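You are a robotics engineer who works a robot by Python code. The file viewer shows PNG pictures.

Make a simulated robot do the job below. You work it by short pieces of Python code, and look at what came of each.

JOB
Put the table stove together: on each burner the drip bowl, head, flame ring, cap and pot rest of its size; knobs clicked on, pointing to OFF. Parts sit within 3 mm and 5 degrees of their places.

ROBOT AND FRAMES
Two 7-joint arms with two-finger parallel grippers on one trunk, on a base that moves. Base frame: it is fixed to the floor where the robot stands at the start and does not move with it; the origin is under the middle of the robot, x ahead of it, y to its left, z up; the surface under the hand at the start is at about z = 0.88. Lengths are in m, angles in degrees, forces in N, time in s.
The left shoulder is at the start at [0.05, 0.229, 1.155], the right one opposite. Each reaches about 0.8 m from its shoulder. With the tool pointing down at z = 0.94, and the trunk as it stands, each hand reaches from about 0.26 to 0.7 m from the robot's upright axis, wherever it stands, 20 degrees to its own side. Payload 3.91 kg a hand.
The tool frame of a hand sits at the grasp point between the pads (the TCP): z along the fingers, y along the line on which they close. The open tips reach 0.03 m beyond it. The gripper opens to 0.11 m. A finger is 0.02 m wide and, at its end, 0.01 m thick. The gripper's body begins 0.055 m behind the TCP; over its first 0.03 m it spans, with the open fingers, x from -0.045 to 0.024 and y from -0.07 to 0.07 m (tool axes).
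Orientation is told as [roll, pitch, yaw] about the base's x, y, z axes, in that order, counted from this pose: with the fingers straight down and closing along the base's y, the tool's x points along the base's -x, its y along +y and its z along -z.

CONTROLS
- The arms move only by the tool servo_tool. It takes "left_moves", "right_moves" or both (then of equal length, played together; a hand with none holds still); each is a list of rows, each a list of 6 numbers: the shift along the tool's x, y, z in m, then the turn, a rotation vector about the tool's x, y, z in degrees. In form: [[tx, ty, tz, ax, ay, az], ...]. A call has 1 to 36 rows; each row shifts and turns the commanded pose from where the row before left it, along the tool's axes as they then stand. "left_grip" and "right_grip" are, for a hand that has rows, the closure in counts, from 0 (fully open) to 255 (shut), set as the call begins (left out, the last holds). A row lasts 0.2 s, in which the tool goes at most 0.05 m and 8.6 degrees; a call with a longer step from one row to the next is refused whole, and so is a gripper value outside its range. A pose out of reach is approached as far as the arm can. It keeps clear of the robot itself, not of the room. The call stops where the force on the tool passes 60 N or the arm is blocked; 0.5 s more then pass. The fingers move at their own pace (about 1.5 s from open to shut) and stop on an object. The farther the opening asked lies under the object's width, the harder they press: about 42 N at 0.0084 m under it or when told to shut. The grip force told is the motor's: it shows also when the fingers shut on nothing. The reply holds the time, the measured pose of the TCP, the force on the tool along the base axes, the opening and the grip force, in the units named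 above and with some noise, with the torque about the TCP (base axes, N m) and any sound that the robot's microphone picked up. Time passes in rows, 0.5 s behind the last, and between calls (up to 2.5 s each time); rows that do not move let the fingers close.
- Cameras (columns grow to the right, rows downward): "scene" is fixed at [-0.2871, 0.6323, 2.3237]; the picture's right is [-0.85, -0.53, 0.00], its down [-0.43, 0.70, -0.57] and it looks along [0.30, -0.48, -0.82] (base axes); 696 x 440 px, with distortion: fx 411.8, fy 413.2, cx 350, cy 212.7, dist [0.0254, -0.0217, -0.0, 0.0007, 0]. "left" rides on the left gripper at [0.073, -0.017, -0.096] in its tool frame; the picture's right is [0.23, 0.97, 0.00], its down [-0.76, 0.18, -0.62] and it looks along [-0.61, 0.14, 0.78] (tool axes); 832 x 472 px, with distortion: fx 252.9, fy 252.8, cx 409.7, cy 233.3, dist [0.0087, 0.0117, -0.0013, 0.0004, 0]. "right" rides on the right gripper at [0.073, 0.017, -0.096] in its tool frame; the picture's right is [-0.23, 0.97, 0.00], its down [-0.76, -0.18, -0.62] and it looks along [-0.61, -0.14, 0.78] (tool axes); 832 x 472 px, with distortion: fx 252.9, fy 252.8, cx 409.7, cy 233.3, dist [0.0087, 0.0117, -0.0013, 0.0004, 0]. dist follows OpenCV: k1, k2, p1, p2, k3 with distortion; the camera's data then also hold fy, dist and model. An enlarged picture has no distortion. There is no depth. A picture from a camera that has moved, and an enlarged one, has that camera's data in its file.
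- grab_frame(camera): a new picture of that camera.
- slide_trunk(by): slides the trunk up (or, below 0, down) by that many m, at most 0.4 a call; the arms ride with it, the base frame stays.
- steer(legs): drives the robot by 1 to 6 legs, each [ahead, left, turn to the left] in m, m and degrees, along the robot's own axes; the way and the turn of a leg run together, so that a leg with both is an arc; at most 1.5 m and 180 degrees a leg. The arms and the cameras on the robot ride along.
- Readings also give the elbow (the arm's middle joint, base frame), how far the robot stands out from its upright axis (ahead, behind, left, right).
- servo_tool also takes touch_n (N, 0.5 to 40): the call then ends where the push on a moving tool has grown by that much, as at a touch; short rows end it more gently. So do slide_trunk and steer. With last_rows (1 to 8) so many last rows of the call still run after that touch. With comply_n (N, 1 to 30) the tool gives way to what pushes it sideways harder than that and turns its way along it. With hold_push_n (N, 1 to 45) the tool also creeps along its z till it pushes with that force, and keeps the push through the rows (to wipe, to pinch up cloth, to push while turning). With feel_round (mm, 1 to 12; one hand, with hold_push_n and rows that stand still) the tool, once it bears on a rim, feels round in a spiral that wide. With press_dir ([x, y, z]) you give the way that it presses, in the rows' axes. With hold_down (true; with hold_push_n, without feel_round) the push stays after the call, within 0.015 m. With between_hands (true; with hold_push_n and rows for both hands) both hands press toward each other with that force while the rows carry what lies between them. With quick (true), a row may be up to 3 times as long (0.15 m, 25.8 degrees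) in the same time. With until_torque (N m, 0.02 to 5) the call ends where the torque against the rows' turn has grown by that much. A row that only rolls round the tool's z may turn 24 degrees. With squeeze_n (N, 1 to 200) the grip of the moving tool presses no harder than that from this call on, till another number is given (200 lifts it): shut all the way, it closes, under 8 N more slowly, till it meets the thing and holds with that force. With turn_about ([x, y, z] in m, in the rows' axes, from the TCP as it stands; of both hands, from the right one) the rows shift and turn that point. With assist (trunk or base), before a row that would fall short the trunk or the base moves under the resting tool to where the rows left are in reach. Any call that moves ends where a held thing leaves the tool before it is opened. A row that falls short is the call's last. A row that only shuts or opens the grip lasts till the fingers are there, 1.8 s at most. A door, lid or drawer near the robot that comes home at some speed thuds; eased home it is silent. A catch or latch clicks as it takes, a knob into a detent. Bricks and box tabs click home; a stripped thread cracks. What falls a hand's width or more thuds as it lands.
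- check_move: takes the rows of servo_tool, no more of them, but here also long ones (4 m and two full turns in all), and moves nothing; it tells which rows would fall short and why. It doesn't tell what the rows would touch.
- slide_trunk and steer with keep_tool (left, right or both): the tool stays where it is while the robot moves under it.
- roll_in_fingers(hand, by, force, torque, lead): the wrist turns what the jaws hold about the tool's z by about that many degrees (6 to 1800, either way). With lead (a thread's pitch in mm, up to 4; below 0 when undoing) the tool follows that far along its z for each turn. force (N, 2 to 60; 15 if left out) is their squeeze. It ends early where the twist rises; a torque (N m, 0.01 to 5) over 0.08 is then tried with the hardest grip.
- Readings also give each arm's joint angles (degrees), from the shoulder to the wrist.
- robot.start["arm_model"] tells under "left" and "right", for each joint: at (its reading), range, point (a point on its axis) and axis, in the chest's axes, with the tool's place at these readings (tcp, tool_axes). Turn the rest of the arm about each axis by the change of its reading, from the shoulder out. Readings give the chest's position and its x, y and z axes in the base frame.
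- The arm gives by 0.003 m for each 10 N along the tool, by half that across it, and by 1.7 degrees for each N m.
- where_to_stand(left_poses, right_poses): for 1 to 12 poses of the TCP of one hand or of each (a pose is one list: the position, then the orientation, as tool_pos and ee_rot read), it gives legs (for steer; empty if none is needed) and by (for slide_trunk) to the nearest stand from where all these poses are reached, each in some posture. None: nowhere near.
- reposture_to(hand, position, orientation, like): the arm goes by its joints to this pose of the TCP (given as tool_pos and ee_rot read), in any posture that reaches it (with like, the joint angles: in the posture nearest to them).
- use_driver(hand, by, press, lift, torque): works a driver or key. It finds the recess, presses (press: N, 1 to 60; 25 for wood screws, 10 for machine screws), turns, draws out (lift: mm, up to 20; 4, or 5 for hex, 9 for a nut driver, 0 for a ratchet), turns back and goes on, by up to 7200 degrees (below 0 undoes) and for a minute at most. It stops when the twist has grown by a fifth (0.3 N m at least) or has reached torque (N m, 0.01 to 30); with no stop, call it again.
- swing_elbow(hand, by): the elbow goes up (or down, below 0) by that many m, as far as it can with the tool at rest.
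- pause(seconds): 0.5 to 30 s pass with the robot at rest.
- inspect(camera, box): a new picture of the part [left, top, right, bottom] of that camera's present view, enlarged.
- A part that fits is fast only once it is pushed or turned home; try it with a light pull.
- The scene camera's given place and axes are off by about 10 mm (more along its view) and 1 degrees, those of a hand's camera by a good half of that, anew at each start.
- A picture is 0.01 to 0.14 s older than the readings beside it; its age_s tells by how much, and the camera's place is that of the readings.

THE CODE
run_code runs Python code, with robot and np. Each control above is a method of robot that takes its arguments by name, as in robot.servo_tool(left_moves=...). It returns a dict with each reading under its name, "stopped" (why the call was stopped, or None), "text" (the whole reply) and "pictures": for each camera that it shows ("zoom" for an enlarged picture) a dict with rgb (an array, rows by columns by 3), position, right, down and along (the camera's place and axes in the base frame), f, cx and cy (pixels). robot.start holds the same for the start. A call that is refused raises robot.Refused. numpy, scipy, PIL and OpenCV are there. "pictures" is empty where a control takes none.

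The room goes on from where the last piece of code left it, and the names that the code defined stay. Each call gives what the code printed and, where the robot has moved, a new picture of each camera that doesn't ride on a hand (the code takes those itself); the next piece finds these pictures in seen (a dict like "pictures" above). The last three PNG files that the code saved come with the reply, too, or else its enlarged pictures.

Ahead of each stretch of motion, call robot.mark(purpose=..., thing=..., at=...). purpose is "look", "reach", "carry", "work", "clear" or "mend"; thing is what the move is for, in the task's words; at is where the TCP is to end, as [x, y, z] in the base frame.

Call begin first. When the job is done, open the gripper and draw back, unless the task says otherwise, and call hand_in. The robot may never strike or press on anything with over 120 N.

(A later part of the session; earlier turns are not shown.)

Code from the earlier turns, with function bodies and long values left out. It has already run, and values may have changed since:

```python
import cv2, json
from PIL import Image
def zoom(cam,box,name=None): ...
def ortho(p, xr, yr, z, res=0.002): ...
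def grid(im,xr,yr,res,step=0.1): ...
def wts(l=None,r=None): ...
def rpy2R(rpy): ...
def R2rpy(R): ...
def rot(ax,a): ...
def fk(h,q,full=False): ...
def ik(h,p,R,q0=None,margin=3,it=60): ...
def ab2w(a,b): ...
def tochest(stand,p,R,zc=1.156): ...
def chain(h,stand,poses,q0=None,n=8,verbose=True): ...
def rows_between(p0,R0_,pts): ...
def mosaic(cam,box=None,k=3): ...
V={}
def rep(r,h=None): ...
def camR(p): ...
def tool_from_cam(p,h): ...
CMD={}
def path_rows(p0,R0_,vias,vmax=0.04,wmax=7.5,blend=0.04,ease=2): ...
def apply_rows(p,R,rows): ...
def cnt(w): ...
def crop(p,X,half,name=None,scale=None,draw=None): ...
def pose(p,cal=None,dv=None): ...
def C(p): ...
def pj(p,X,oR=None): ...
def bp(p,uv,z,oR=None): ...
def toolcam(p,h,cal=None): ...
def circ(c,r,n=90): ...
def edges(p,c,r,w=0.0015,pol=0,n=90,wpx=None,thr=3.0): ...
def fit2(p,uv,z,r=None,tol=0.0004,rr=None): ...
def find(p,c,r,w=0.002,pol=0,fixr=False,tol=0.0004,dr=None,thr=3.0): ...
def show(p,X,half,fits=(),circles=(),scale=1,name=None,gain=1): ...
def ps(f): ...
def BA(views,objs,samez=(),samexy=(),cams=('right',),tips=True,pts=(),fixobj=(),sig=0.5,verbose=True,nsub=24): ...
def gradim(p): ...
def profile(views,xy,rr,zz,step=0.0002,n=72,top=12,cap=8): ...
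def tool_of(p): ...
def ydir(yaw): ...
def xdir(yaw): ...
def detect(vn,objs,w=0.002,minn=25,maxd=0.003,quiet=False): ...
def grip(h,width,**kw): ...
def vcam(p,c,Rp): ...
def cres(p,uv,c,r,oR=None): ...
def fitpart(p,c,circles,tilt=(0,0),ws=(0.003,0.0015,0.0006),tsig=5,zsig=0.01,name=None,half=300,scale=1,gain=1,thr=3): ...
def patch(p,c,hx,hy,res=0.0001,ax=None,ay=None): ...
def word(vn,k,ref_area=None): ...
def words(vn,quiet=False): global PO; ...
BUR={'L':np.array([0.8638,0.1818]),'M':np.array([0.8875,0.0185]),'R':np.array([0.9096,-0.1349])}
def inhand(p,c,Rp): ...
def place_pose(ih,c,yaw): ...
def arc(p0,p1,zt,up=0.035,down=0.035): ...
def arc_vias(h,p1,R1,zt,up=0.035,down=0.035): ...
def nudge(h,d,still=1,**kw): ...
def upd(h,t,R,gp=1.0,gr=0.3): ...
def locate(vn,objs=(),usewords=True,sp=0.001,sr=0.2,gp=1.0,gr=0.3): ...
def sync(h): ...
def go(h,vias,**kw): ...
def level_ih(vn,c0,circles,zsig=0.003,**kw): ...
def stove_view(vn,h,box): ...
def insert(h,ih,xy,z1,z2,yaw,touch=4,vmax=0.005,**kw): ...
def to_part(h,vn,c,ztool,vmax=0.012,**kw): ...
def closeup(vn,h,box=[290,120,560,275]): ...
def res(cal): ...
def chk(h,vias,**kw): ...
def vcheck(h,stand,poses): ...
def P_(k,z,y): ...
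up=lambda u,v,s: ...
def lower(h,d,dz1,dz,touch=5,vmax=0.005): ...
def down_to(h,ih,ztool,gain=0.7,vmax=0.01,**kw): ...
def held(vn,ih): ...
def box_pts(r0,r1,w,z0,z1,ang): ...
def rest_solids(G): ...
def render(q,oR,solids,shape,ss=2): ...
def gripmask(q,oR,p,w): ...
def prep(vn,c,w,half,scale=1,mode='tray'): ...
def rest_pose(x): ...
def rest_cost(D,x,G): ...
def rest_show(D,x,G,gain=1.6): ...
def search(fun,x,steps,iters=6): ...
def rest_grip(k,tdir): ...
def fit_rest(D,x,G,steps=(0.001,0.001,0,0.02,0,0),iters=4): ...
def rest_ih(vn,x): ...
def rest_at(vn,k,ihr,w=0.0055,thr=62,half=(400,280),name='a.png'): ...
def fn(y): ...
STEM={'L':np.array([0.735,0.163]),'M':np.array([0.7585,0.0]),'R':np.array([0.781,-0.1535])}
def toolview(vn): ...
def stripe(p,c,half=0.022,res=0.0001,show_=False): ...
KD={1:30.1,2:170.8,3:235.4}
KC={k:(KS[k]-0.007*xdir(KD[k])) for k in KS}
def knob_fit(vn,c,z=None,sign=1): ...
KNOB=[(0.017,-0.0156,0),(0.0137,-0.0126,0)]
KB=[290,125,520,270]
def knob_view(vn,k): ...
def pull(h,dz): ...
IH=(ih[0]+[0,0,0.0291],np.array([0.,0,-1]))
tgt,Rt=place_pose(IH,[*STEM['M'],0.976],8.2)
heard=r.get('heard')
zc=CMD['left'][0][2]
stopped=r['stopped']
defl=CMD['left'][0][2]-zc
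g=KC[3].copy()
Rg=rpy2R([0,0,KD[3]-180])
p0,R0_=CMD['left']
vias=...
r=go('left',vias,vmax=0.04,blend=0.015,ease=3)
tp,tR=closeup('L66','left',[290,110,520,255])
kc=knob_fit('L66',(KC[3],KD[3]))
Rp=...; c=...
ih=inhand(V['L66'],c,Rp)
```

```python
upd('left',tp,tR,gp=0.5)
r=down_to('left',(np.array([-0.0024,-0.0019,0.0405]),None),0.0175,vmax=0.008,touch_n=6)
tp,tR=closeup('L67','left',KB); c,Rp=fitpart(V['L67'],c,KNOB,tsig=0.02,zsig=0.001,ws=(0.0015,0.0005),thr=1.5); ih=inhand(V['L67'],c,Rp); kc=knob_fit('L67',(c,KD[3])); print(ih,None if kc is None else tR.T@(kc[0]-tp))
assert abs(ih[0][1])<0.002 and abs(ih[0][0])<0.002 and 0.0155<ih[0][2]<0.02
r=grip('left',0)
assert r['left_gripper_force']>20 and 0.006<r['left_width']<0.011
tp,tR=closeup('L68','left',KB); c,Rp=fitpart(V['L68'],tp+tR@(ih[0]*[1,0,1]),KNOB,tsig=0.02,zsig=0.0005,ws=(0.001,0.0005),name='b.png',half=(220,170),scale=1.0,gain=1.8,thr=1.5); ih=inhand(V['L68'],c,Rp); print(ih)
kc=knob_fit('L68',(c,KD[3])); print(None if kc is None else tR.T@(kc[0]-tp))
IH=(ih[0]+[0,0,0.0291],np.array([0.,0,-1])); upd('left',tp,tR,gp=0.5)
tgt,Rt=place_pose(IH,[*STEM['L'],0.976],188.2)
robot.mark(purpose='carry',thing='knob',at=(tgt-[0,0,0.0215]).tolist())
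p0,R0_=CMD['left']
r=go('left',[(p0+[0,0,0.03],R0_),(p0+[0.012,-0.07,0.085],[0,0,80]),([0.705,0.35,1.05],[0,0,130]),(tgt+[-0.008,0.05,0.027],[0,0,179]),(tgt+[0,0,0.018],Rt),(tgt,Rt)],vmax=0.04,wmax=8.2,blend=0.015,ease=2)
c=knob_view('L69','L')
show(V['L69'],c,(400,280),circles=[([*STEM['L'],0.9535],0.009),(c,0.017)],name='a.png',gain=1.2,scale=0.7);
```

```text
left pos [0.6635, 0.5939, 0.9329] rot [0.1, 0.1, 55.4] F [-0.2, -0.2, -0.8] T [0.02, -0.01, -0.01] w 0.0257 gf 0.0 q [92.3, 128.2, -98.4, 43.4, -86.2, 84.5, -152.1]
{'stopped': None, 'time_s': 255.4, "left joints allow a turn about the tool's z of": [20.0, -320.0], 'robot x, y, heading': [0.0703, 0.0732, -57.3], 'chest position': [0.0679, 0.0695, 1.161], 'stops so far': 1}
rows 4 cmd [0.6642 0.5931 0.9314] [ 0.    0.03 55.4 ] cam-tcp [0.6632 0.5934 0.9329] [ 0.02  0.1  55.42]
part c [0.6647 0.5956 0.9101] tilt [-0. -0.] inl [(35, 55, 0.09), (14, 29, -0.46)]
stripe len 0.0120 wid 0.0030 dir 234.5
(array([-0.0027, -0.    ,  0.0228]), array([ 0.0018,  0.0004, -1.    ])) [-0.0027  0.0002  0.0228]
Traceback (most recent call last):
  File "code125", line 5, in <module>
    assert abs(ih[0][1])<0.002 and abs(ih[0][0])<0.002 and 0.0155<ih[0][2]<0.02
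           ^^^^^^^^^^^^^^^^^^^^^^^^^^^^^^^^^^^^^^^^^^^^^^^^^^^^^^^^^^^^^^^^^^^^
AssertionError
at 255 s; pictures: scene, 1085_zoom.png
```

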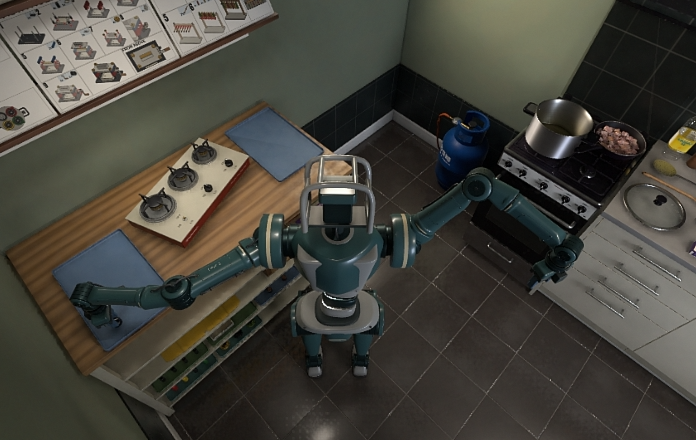

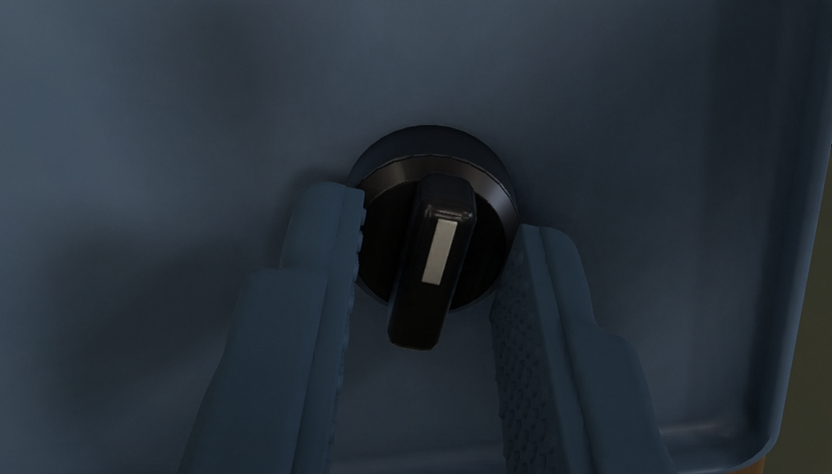

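```python
tp,tR=tool_of(V['L67']); kc=knob_fit('L67',(KC[3],KD[3])); ih0=tR.T@(kc[0]-tp); print(ih0)
assert abs(ih0[1])<0.002 and abs(ih0[0])<0.002 and 0.0155<ih0[2]<0.02
r=grip('left',0)
assert r['left_gripper_force']>20 and 0.006<r['left_width']<0.011
tp,tR=closeup('L68','left',KB); cg=tp+tR@(ih0*[1,0,1]); kc=knob_fit('L68',(cg,KD[3])); ih=tR.T@(kc[0]-tp) if kc is not None else ih0*[1,0,1]; print(ih)
show(V['L68'],tp+tR@ih,(220,170),circles=[(tp+tR@ih-[0,0,0.0156],0.017),(tp+tR@ih-[0,0,0.0291],0.017)],name='b.png',gain=2)
IH=(ih+[0,0,0.0291],np.array([0.,0,-1])); upd('left',tp,tR,gp=0.5)
tgt,Rt=place_pose(IH,[*STEM['L'],0.976],188.2)
robot.mark(purpose='carry',thing='knob',at=(tgt-[0,0,0.0215]).tolist())
p0,R0_=CMD['left']
r=go('left',[(p0+[0,0,0.03],R0_),(p0+[0.012,-0.07,0.085],[0,0,80]),([0.705,0.35,1.05],[0,0,130]),(tgt+[-0.008,0.05,0.027],[0,0,179]),(tgt+[0,0,0.018],Rt),(tgt,Rt)],vmax=0.04,wmax=8.2,blend=0.015,ease=2)
c=knob_view('L69','L')
show(V['L69'],c,(400,280),circles=[([*STEM['L'],0.9535],0.009),(c,0.017)],name='a.png',gain=1.2,scale=0.9);
```

```text
stripe len 0.0115 wid 0.0029 dir 234.6
[-0.0001 -0.0005  0.0183]
left pos [0.6634, 0.5939, 0.9328] rot [0.1, 0.1, 55.4] F [0.8, 0.1, 0.5] T [-0.02, -0.01, -0.01] w 0.0086 gf 41.5 q [92.3, 128.2, -98.4, 43.4, -86.2, 84.5, -152.1]
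{'stopped': None, 'time_s': 256.1, "left joints allow a turn about the tool's z of": [20.0, -320.0], 'robot x, y, heading': [0.0703, 0.0732, -57.3], 'chest position': [0.0679, 0.0695, 1.161], 'stops so far': 1}
[-0.0001 -0.      0.0183]
left pos [0.7369, 0.1638, 1.0234] rot [0.2, -0.1, -171.7] F [0.8, -0.8, 0.4] T [0.01, 0.01, 0.03] w 0.0086 gf 42.3 q [59.3, 106.5, -58.9, 92.0, -81.5, 91.1, 53.5]
{'stopped': None, 'time_s': 260.6, "left joints allow a turn about the tool's z of": [220.0, -120.0], 'robot x, y, heading': [0.0703, 0.0732, -57.3], 'chest position': [0.0683, 0.0699, 1.1596], 'stops so far': 1}
rows 20 cmd [0.7356 0.1627 1.0234] [   0.     0.  -171.8] cam-tcp [0.7367 0.1634 1.0241] [   0.07    0.01 -171.79]
L69  OFF_L [-0.6  1. ] HI_L [-0.5  0.9] OFF_M [-0.4  1.1] HI_M [-0.3  1. ] LO_M [-0.2  1.3]
L69 dv [ 0.5 -0.7 -0.1] [-0.09  0.01 -0.04] cost 1.0 n 0 5 tcp [0.7372 0.1626 1.0241] [   0.16   -0.01 -171.83]
   err vs cmd mm [ 1.6 -0.   0.7]
bottom [0.7371 0.1625 0.9767] offset mm [ 1.6 -0.1]
at 261 s; pictures: scene, b.png, a.png
```

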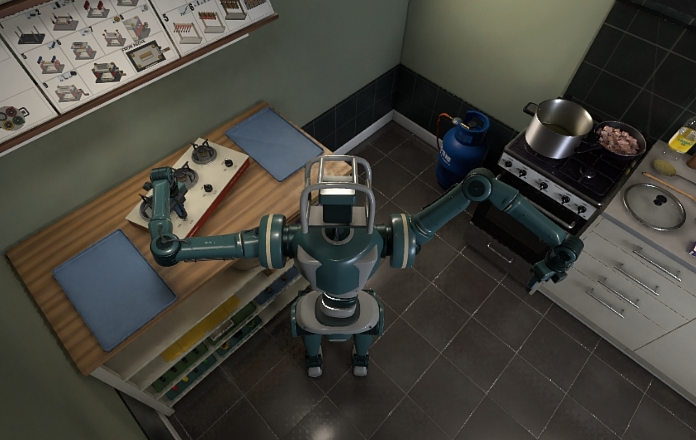

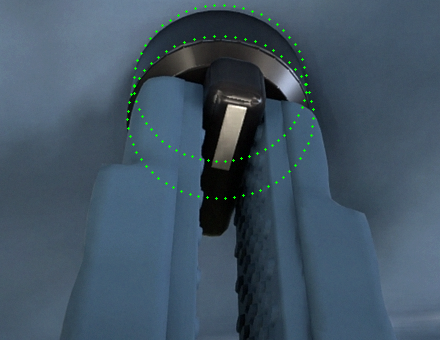

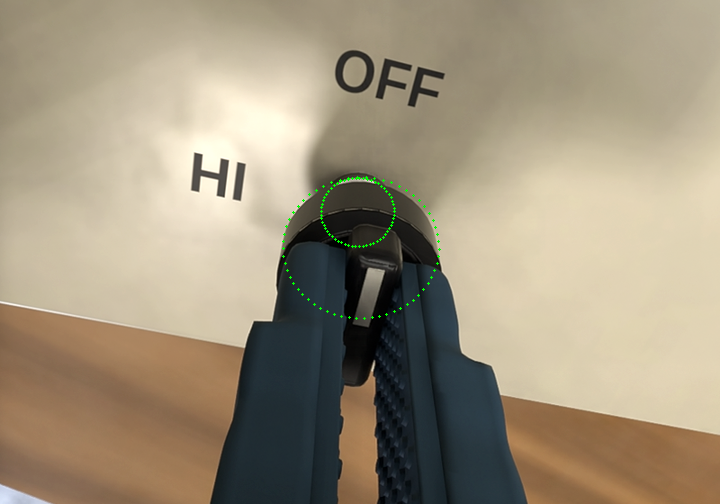

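```python
print(c, STEM, CMD['left'][0], IH)
try:
    res=fitpart(V['L69'],c+np.array([0,0,0.0291]),KNOB[:1],tsig=0.02,zsig=0.0005,ws=(0.001,0.0005),thr=1.5)
    print(res)
except Exception as e:
    print('ERR',e)
```

```text
[0.7371 0.1625 0.9767] {'L': array([0.7355, 0.1626]), 'M': array([ 0.759 , -0.0007]), 'R': array([ 0.7811, -0.1543])} [0.7372 0.1626 1.0241] (array([-0.0001,  0.    ,  0.0474]), array([ 0.,  0., -1.]))
part c [0.7359 0.1624 1.0053] tilt [ 0. -0.] inl [(47, 52, 0.1)]
(array([0.7359, 0.1624, 1.0053]), array([[ 1., -0., -0.],
       [-0.,  1., -0.],
       [ 0.,  0.,  1.]]))
at 261 s; pictures: none, as the robot has not moved
```

```python
robot.mark(purpose='work',thing='knob',at=[0.7366,0.1627,1.001])
r=lower('left',[-0.0006,0.0001],0.003,c[2]-0.9535+0.006,touch=22,vmax=0.004)
print(r.get('heard'), r['stopped']); print(r['text'][:900])
zc=CMD['left'][0][2]
c=knob_view('L70','L')
defl=CMD['left'][0][2]-zc
print('defl',defl)
show(V['L70'],c+[0,0,0.02],160,name='a.png')
```

```text
left pos [0.7358, 0.163, 1.002] rot [0.1, 0.2, -171.7] F [1.2, 0.4, 15.2] T [0.17, 0.1, 0.01] w 0.0086 gf 42.1 q [58.1, 106.7, -62.2, 92.6, -81.4, 86.5, 53.4]
{'stopped': None, 'time_s': 262.6, "left joints allow a turn about the tool's z of": [220.0, -120.0], 'robot x, y, heading': [0.0703, 0.0732, -57.3], 'chest position': [0.0677, 0.0702, 1.1605], 'heard': 'snap', 'stops so far': 1}
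rows 9 cmd [0.7366 0.1627 0.9949] [   0.05   -0.   -171.81] cam-tcp [0.7368 0.1628 1.0016] [   0.15    0.2  -171.88]
snap None
time_s: 262.6
left_tool_pos: [0.7358, 0.163, 1.002]
left_ee_rot: [0.1, 0.2, -171.7]
left_force: [1.2, 0.4, 15.2]
left_wrist_torque: [0.17, 0.1, 0.01]
left_width: 0.0086
left_gripper_force: 42.1
left_joint angles: [58.1, 106.7, -62.2, 92.6, -81.4, 86.5, 53.4]
left_elbow: [0.5133, 0.3635, 1.2051]
right_tool_pos: [-0.5259, -0.2061, 1.1564]
right_ee_rot: [0.0, 0.1, 145.0]
right_force: [-0.6, 0.3, -0.1]
right_wrist_torque: [-0.05, -0.01, 0.02]
right_width: 0.0504
right_gripper_force: 0.1
right_joint angles: [-12.3, 146.3, -123.7, 84.3, 29.5, 75.6, -152.0]
right_elbow: [-0.2313, -0.23, 1.4076]
left joints allow a turn about the tool's z of: [220.0, -120.0]
trunk travel left (down, up): [-0.378, 0.125]
robot x, y, heading: [0.0703, 0.0732, -57.3]
stands out: [0.343, 0.295, 0.71, 0.71]
chest position: [0.0677, 0.0702, 1.1605]
chest axes: [[0.5408, -0.8412, 0.0006], [0.8412, 0.5408, 0.0013], [-0.
L70  OFF_L [ 0.2 -0.2] HI_L [ 0.4 -0.2] HI_M [ 0. -0.] LO_M [0. 0.]
L70 dv [-0.1  0.1  0.3] [0.06 0.03 0.06] cost 0.2 n 0 4 tcp [0.7367 0.1629 1.0019] [   0.08    0.18 -171.82]
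   err vs cmd mm [0.1 0.1 7. ]
bottom [0.7367 0.1628 0.9545] offset mm [1.2 0.2]
defl 0.007039684550762204
at 263 s; pictures: scene, a.png
```

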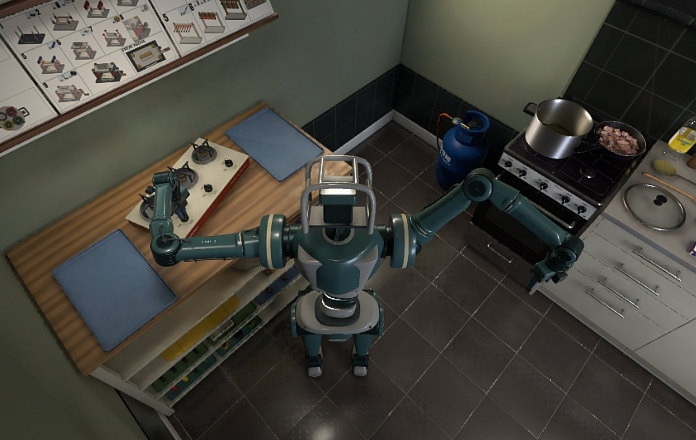

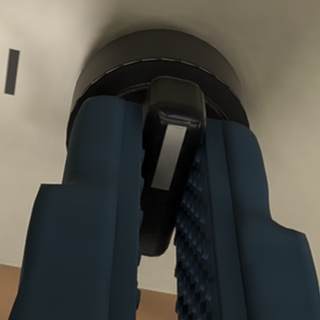

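```python
robot.mark(purpose='work',thing='knob',at=[0.7366,0.1628,1.003])
r=pull('left',defl+0.0030)
print(r.get('heard'))
c=knob_view('L71','L')
show(V['L71'],c+[0,0,0.02],160,name='a.png')
```

```text
left pos [0.7359, 0.1629, 1.002] rot [0.1, 0.1, -171.9] F [1.6, 0.7, -7.5] T [0.05, -0.09, 0.02] w 0.0086 gf 42.2 q [58.0, 106.9, -61.8, 93.1, -81.4, 86.7, 53.6]
{'stopped': None, 'time_s': 263.7, "left joints allow a turn about the tool's z of": [220.0, -120.0], 'robot x, y, heading': [0.0703, 0.0732, -57.3], 'chest position': [0.0688, 0.0704, 1.1587], 'stops so far': 1}
None
L71  OFF_L [ 0.1 -0.2] HI_L [ 0.3 -0.2] HI_M [ 0. -0.] LO_M [0.  0.2]
L71 dv [0.  0.2 0.3] [0.04 0.05 0.06] cost 0.4 n 0 4 tcp [0.7368 0.1628 1.0019] [   0.02    0.07 -171.85]
   err vs cmd mm [ 0.1 -0.1 -0. ]
bottom [0.7367 0.1628 0.9545] offset mm [1.2 0.1]
at 264 s; pictures: scene, a.png
```

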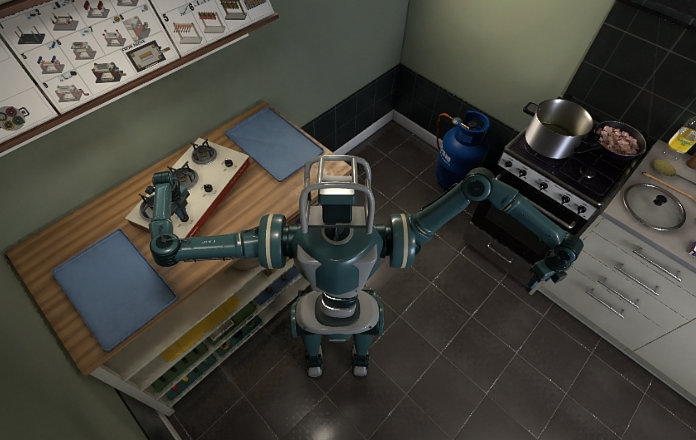

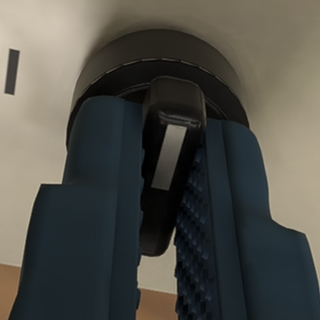

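```python
robot.mark(purpose='clear',thing='knob',at=[0.7366,0.1628,1.005])
r=grip('left',0.026)
stove_view('L72','left',[130,0,700,300])
print(knob_fit('L72',(np.r_[STEM['L'],0.9836],8.2)))
show(V['L72'],np.r_[STEM['L'],0.975],260,name='a.png')
```

```text
left pos [0.736, 0.1629, 1.0021] rot [0.2, 0.1, -171.9] F [-0.7, -0.1, 0.8] T [-0.03, -0.01, 0.0] w 0.0256 gf 0.1 q [57.9, 106.8, -61.9, 92.8, -81.3, 86.6, 53.5]
{'stopped': None, 'time_s': 265.1, "left joints allow a turn about the tool's z of": [220.0, -120.0], 'robot x, y, heading': [0.0703, 0.0732, -57.3], 'chest position': [0.0685, 0.0691, 1.1601], 'stops so far': 1}
L72  OFF_L [-0.9  1.2] HI_L [-0.9  1.1] HI_M [-0.6  0.8] LO_M [-0.6  0.8]
L72 dv [ 0.7 -1.1 -0.3] [-0.03 -0.03 -0.08] cost 1.3 n 0 4 tcp [0.7369 0.1627 1.0021] [   0.03    0.06 -171.87]
   err vs cmd mm [ 0.1 -0.1  0.2]
None
at 265 s; pictures: scene, a.png
```

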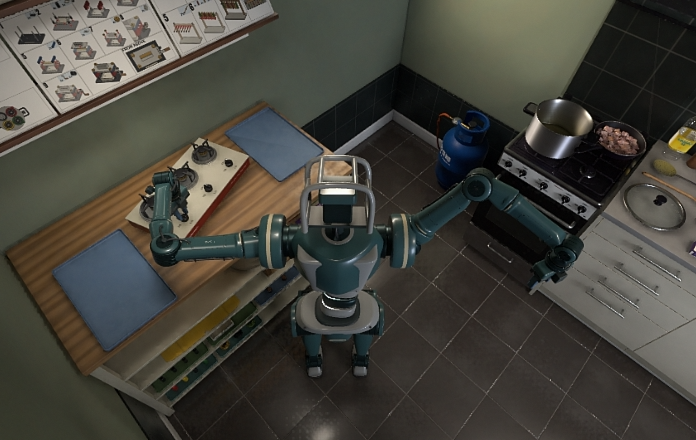

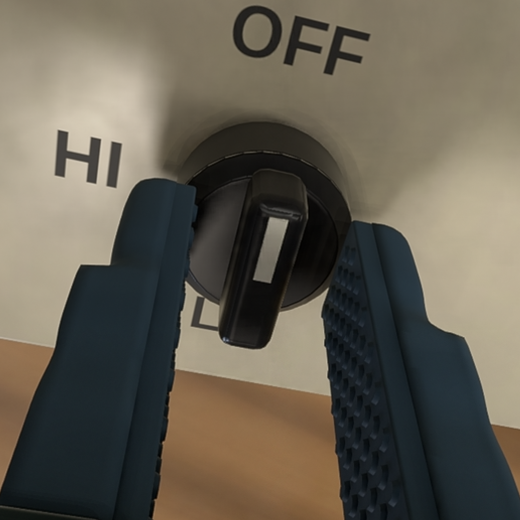

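```python
p=V['L72']; oR=pose(p)
def rect(p,X,half,res):
    n=int(2*half/res); g=(np.arange(n)-n/2)*res
    yy,xx=np.meshgrid(-g,-g)  # rows: -x, cols: -y
    P=np.stack([X[0]+xx.ravel(),X[1]+yy.ravel(),np.full(n*n,X[2])],1)
    uv=pj(p,P,pose(p)).astype(np.float32)
    return cv2.remap(p['rgb'],uv[:,0].reshape(n,n),uv[:,1].reshape(n,n),cv2.INTER_CUBIC),xx,yy
X=np.r_[STEM['L'],0.9836]
q=crop(C(p),X,260,None,1)
im,xx,yy=rect(q,X,0.025,0.00008)
Image.fromarray(im).save('a.png')
g=im.astype(float).mean(2)
from scipy import ndimage as ndi
for th in (60,80,100):
    m=(g>th)&(np.hypot(xx-0.007,yy-0.001)<0.009)
    lab,n=ndi.label(m); sz=ndi.sum(m,lab,range(1,n+1)); k=1+np.argmax(sz); mm=lab==k
    pts=np.c_[xx[mm],yy[mm]]; cm=pts.mean(0); w,v=np.linalg.eigh(np.cov((pts-cm).T)); d=v[:,1]*np.sign(v[0,1])
    print(th,'centre',cm*1000,'dir',np.degrees(np.arctan2(d[1],d[0])),'len',np.sqrt(12*w)*1000)
```

```text
60 centre [9.4807 0.7888] dir 7.929018620838565 len [ 2.8923 11.3987]
80 centre [9.5029 0.7883] dir 7.922683801603479 len [ 2.7999 11.2924]
100 centre [9.5495 0.7892] dir 7.9334648076938405 len [ 2.6652 11.1636]
at 265 s; pictures: a.png
```

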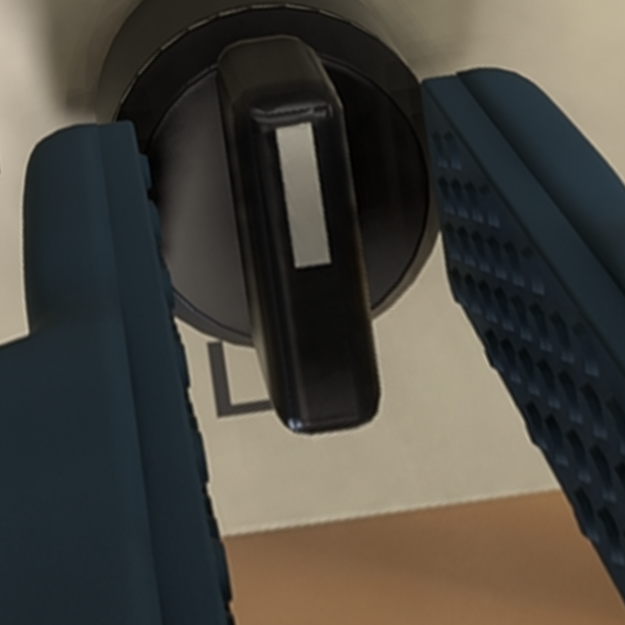

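```python
p0,Rn=CMD['left']
robot.mark(purpose='clear',thing='knob',at=[0.655,0.165,1.13])
r=go('left',[(p0+[0,0,0.045],Rn),(np.array([0.655,0.165,1.13]),Rn)],width=0.06,vmax=0.03,blend=0.03)
zoom('scene',[110,125,260,240],'a.png')
pl=robot.grab_frame(camera='left')['pictures']['left']
Image.fromarray(pl['rgb']).save('b.png')
```

```text
left pos [0.654, 0.1661, 1.132] rot [0.2, 0.1, -171.9] F [0.1, -0.2, -1.2] T [-0.01, 0.01, 0.01] w 0.0599 gf 0.1 q [51.3, 121.0, -39.1, 105.5, -67.3, 99.8, 60.6]
{'stopped': None, 'time_s': 267.2, "left joints allow a turn about the tool's z of": [230.0, -130.0], 'robot x, y, heading': [0.0703, 0.0732, -57.3], 'chest position': [0.0678, 0.0701, 1.1578], 'stops so far': 1}
rows 8 cmd [0.655 0.165 1.13 ] [   0.04    0.06 -171.84] cam-tcp [0.6543 0.1663 1.1319] [   0.04    0.06 -171.86]
at 267 s; pictures: scene, a.png, b.png
```

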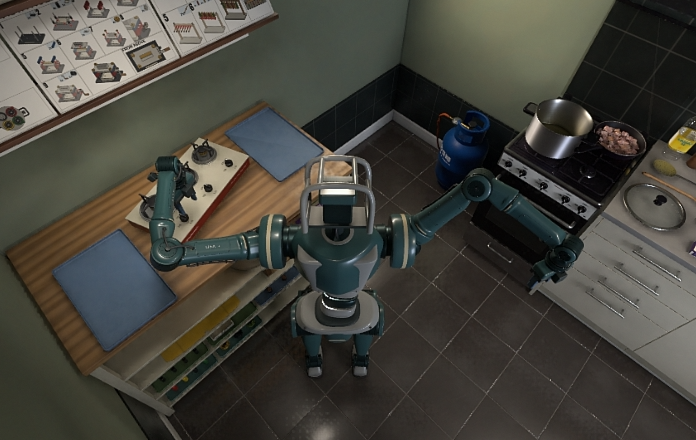

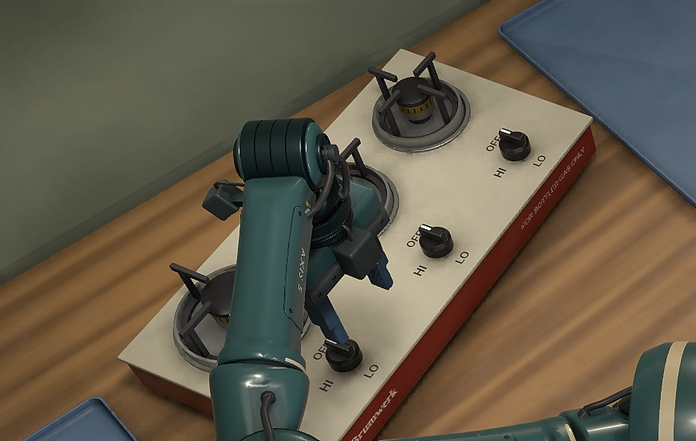

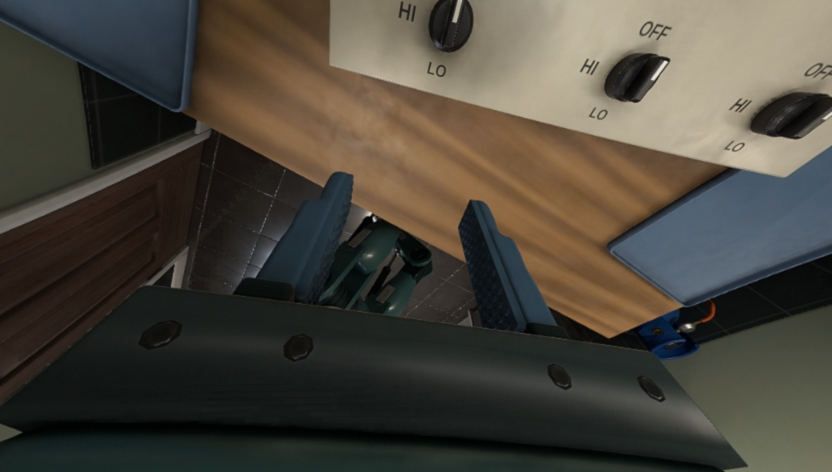

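```python
print(BUR)
zoom('scene',[128,180,188,236],'a.png')
zoom('scene',[165,135,240,200],'b.png')
zoom('left',[380,0,832,200],'c.png')
print([k for k in V.keys()][-14:])
```

```text
{'L': array([0.8649, 0.181 ]), 'M': array([0.8873, 0.0184]), 'R': array([ 0.9095, -0.1348])}
['L59', 'L60', 'L61', 'L62', 'L63', 'L64', 'L65', 'L66', 'L67', 'L68', 'L69', 'L70', 'L71', 'L72']
at 267 s; pictures: a.png, b.png, c.png
```

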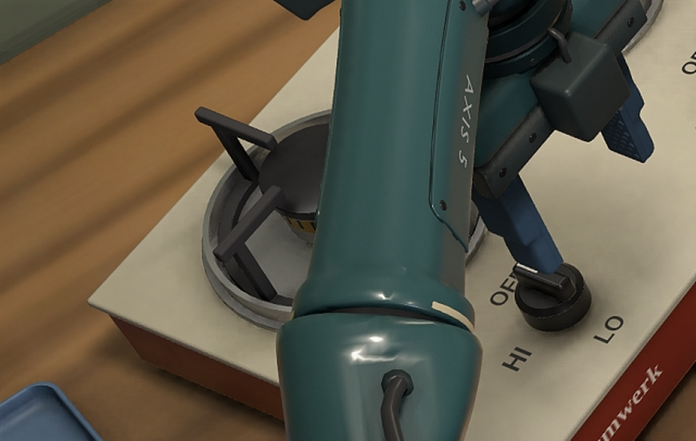

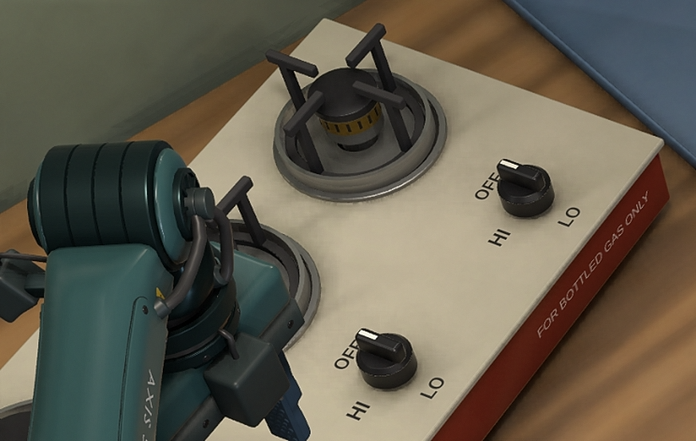

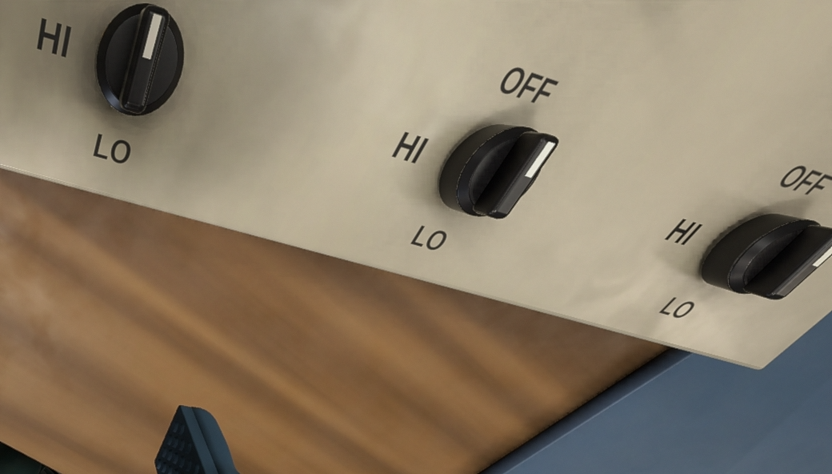

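Request:
hand_in()

```text
Handed in.
```

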